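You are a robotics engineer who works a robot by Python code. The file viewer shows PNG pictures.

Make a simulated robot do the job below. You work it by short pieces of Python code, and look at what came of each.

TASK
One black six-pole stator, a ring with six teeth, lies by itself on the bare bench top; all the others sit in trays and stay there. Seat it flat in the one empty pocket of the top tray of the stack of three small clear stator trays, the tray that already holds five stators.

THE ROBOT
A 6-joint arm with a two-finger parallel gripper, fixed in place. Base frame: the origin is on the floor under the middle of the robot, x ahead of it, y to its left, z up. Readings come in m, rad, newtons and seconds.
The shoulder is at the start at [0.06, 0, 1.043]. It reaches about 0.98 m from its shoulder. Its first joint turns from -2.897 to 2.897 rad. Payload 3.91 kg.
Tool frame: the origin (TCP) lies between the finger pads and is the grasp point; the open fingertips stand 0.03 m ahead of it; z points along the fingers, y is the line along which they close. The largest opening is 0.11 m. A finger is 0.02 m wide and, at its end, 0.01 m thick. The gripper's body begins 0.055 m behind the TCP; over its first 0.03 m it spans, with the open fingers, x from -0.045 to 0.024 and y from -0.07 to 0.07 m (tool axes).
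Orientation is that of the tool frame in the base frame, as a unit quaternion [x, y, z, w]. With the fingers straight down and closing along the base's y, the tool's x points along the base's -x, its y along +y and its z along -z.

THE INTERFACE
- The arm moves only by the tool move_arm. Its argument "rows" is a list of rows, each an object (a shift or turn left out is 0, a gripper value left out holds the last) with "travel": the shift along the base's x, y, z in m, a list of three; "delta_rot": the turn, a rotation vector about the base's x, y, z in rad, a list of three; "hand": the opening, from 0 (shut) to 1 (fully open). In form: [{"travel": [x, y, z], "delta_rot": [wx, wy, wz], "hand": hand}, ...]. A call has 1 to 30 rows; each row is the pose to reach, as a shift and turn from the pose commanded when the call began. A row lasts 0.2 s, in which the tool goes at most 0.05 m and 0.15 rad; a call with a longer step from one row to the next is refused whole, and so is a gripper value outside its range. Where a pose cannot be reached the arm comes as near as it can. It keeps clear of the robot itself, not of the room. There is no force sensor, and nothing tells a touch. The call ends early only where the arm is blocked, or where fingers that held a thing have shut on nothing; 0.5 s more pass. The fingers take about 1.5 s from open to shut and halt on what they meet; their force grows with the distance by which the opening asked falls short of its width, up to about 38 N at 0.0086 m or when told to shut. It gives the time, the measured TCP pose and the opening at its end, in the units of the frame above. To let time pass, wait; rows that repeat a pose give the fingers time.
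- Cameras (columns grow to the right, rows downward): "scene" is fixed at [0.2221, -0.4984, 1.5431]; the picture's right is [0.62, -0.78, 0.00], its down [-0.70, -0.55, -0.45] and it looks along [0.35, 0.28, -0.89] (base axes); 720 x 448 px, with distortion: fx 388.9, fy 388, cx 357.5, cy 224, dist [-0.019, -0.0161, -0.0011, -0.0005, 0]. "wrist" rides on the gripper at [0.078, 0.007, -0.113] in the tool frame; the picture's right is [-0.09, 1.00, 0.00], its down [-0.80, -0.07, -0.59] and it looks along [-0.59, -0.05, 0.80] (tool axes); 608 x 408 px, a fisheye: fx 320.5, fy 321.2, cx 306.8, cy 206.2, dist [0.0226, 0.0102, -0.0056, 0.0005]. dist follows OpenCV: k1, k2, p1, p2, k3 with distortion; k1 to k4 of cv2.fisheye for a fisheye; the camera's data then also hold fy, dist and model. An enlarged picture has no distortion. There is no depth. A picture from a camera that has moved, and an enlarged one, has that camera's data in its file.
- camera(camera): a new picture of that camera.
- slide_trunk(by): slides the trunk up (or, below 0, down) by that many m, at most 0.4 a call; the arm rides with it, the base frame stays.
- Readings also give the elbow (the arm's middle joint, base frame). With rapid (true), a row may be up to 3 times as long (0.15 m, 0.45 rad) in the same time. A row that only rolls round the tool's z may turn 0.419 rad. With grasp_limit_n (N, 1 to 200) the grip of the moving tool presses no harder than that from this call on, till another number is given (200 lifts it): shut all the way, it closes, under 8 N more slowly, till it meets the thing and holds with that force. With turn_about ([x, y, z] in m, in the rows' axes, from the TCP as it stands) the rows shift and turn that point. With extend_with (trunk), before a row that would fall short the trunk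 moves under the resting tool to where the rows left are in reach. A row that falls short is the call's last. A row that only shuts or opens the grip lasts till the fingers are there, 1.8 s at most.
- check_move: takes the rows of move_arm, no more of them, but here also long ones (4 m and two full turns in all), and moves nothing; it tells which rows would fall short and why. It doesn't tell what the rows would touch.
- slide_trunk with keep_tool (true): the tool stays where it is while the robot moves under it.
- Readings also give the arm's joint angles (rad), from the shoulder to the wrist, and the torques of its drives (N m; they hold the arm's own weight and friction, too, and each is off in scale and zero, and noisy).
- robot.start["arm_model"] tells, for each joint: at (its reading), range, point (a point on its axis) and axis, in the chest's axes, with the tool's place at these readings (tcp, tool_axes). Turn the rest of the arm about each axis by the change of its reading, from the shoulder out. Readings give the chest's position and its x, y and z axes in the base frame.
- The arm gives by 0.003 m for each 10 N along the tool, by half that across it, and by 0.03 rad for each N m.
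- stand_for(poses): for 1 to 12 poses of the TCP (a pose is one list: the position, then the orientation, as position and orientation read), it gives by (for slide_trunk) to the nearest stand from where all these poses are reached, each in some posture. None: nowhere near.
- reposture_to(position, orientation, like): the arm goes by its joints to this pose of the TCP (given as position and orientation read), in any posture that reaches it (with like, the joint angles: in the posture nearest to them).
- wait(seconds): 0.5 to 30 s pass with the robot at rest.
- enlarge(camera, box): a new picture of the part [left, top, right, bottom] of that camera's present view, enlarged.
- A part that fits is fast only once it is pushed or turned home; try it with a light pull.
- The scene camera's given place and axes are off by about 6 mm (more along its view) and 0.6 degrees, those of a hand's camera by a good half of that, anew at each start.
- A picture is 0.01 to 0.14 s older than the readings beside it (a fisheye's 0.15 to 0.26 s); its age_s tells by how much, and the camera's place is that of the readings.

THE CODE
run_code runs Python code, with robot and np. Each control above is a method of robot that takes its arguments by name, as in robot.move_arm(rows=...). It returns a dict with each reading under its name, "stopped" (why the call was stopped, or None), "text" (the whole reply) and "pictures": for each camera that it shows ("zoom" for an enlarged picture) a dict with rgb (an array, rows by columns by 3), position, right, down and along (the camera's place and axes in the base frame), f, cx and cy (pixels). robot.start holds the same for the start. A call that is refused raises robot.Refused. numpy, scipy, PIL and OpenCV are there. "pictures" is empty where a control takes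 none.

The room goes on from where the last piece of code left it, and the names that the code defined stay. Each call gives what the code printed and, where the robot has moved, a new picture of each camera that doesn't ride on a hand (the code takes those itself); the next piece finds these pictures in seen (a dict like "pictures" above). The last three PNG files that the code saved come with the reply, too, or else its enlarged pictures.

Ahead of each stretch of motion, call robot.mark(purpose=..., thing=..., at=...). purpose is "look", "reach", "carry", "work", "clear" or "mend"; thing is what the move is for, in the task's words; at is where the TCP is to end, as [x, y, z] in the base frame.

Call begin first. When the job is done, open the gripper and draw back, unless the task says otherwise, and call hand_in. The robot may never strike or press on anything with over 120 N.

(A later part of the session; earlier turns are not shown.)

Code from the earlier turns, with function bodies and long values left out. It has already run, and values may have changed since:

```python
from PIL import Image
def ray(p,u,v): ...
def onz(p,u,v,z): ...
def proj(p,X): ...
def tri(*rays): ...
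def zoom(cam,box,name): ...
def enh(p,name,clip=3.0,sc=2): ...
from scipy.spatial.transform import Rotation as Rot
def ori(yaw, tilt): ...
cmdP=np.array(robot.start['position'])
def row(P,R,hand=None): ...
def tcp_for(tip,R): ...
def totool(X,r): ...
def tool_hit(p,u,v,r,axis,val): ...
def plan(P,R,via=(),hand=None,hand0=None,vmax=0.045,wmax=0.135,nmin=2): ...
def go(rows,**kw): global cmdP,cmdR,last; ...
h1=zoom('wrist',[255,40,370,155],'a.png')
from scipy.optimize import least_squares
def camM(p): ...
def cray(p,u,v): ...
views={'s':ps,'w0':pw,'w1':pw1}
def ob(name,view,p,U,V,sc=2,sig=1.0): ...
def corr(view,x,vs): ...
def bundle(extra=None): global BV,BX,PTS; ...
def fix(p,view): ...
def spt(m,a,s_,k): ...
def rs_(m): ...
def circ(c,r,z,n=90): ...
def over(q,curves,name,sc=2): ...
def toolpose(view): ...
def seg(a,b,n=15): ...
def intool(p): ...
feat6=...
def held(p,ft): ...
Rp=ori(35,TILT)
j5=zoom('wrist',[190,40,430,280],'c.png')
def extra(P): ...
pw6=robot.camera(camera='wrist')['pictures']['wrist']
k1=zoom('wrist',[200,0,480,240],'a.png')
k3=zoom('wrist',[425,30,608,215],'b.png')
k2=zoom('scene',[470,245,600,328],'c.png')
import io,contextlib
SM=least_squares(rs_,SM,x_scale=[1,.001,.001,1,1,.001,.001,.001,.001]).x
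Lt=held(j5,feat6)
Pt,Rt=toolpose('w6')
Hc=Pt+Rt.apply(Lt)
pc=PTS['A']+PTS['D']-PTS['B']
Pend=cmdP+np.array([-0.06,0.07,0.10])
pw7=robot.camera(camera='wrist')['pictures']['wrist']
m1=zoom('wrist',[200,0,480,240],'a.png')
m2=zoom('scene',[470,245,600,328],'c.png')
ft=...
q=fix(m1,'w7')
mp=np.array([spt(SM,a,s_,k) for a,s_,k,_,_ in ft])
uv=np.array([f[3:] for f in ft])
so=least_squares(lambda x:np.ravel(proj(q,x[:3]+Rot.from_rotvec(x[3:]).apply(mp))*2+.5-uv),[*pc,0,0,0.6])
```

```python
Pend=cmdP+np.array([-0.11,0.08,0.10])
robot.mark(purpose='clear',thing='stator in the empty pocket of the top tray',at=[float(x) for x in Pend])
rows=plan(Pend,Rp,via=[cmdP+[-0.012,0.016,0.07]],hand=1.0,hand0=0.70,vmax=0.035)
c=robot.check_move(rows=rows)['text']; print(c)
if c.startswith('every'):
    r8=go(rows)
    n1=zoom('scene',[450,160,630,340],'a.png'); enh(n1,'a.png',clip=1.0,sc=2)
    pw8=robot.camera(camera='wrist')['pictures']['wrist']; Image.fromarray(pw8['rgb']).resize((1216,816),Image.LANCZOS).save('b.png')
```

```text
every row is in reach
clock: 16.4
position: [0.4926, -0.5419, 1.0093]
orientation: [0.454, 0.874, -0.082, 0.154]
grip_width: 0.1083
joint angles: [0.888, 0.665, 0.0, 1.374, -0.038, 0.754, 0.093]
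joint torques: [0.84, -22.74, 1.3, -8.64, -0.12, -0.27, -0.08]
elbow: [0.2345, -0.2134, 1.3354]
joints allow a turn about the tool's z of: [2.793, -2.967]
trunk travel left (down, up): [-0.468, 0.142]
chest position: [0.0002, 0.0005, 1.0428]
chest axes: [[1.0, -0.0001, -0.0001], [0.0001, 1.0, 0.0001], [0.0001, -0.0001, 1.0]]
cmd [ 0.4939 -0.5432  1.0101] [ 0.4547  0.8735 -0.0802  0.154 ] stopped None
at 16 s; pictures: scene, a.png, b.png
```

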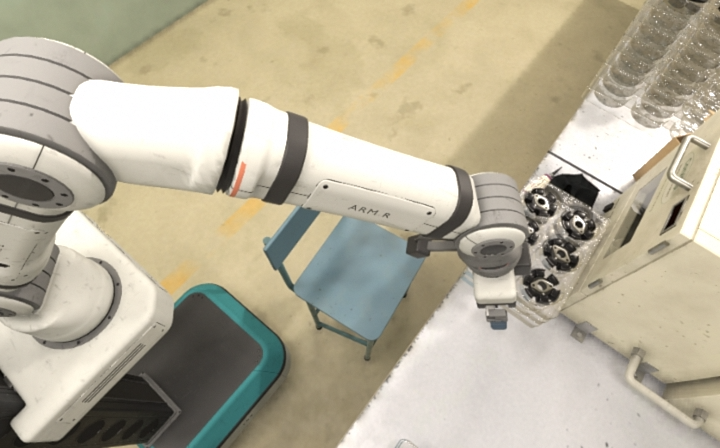

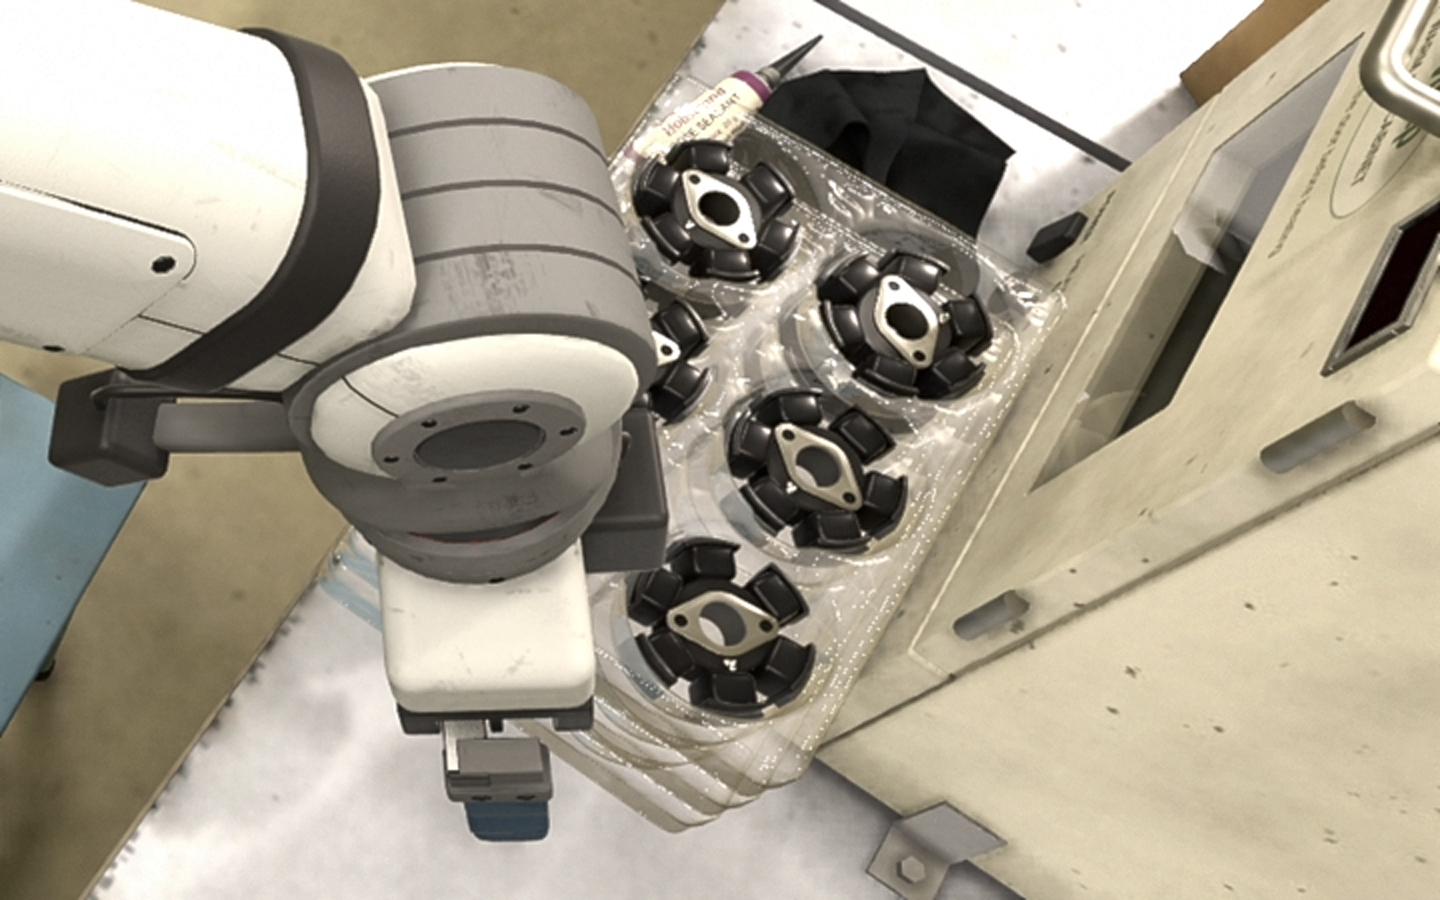

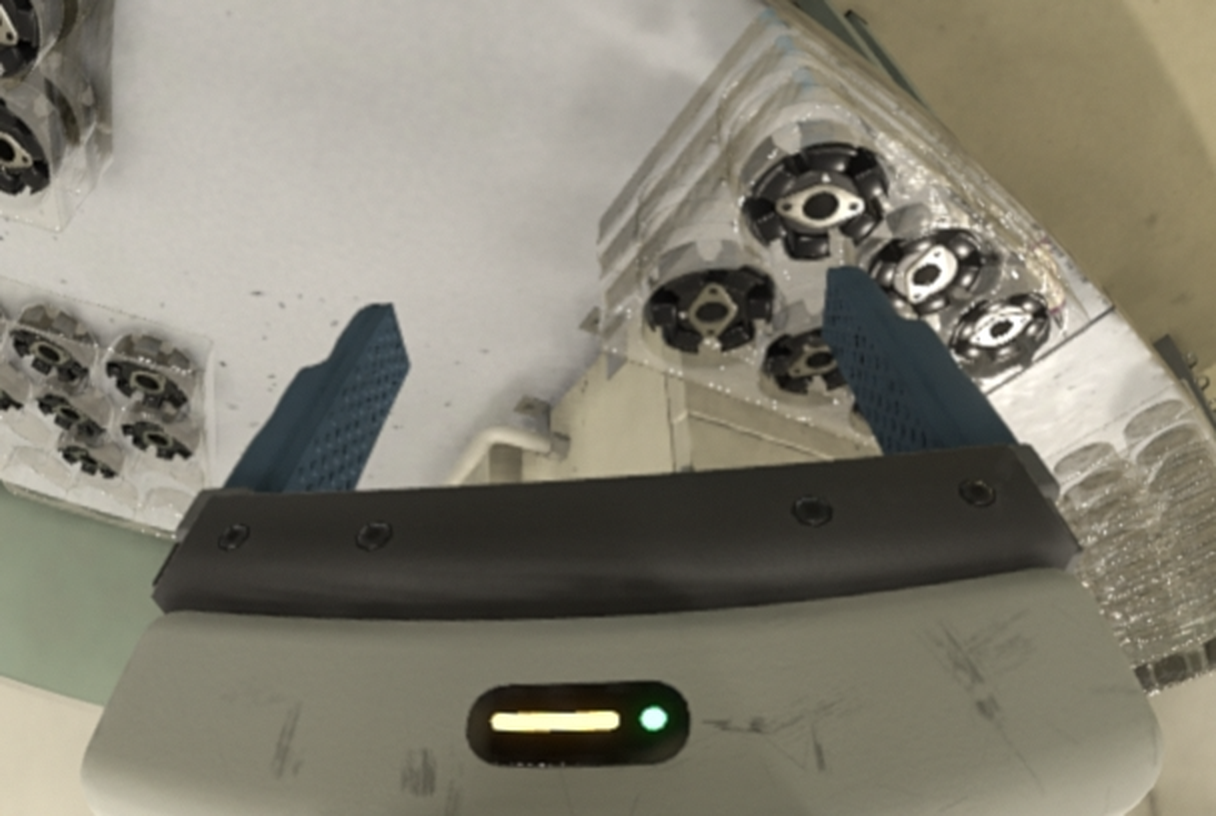

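Request:
hand_in()

```text
Handed in.
```

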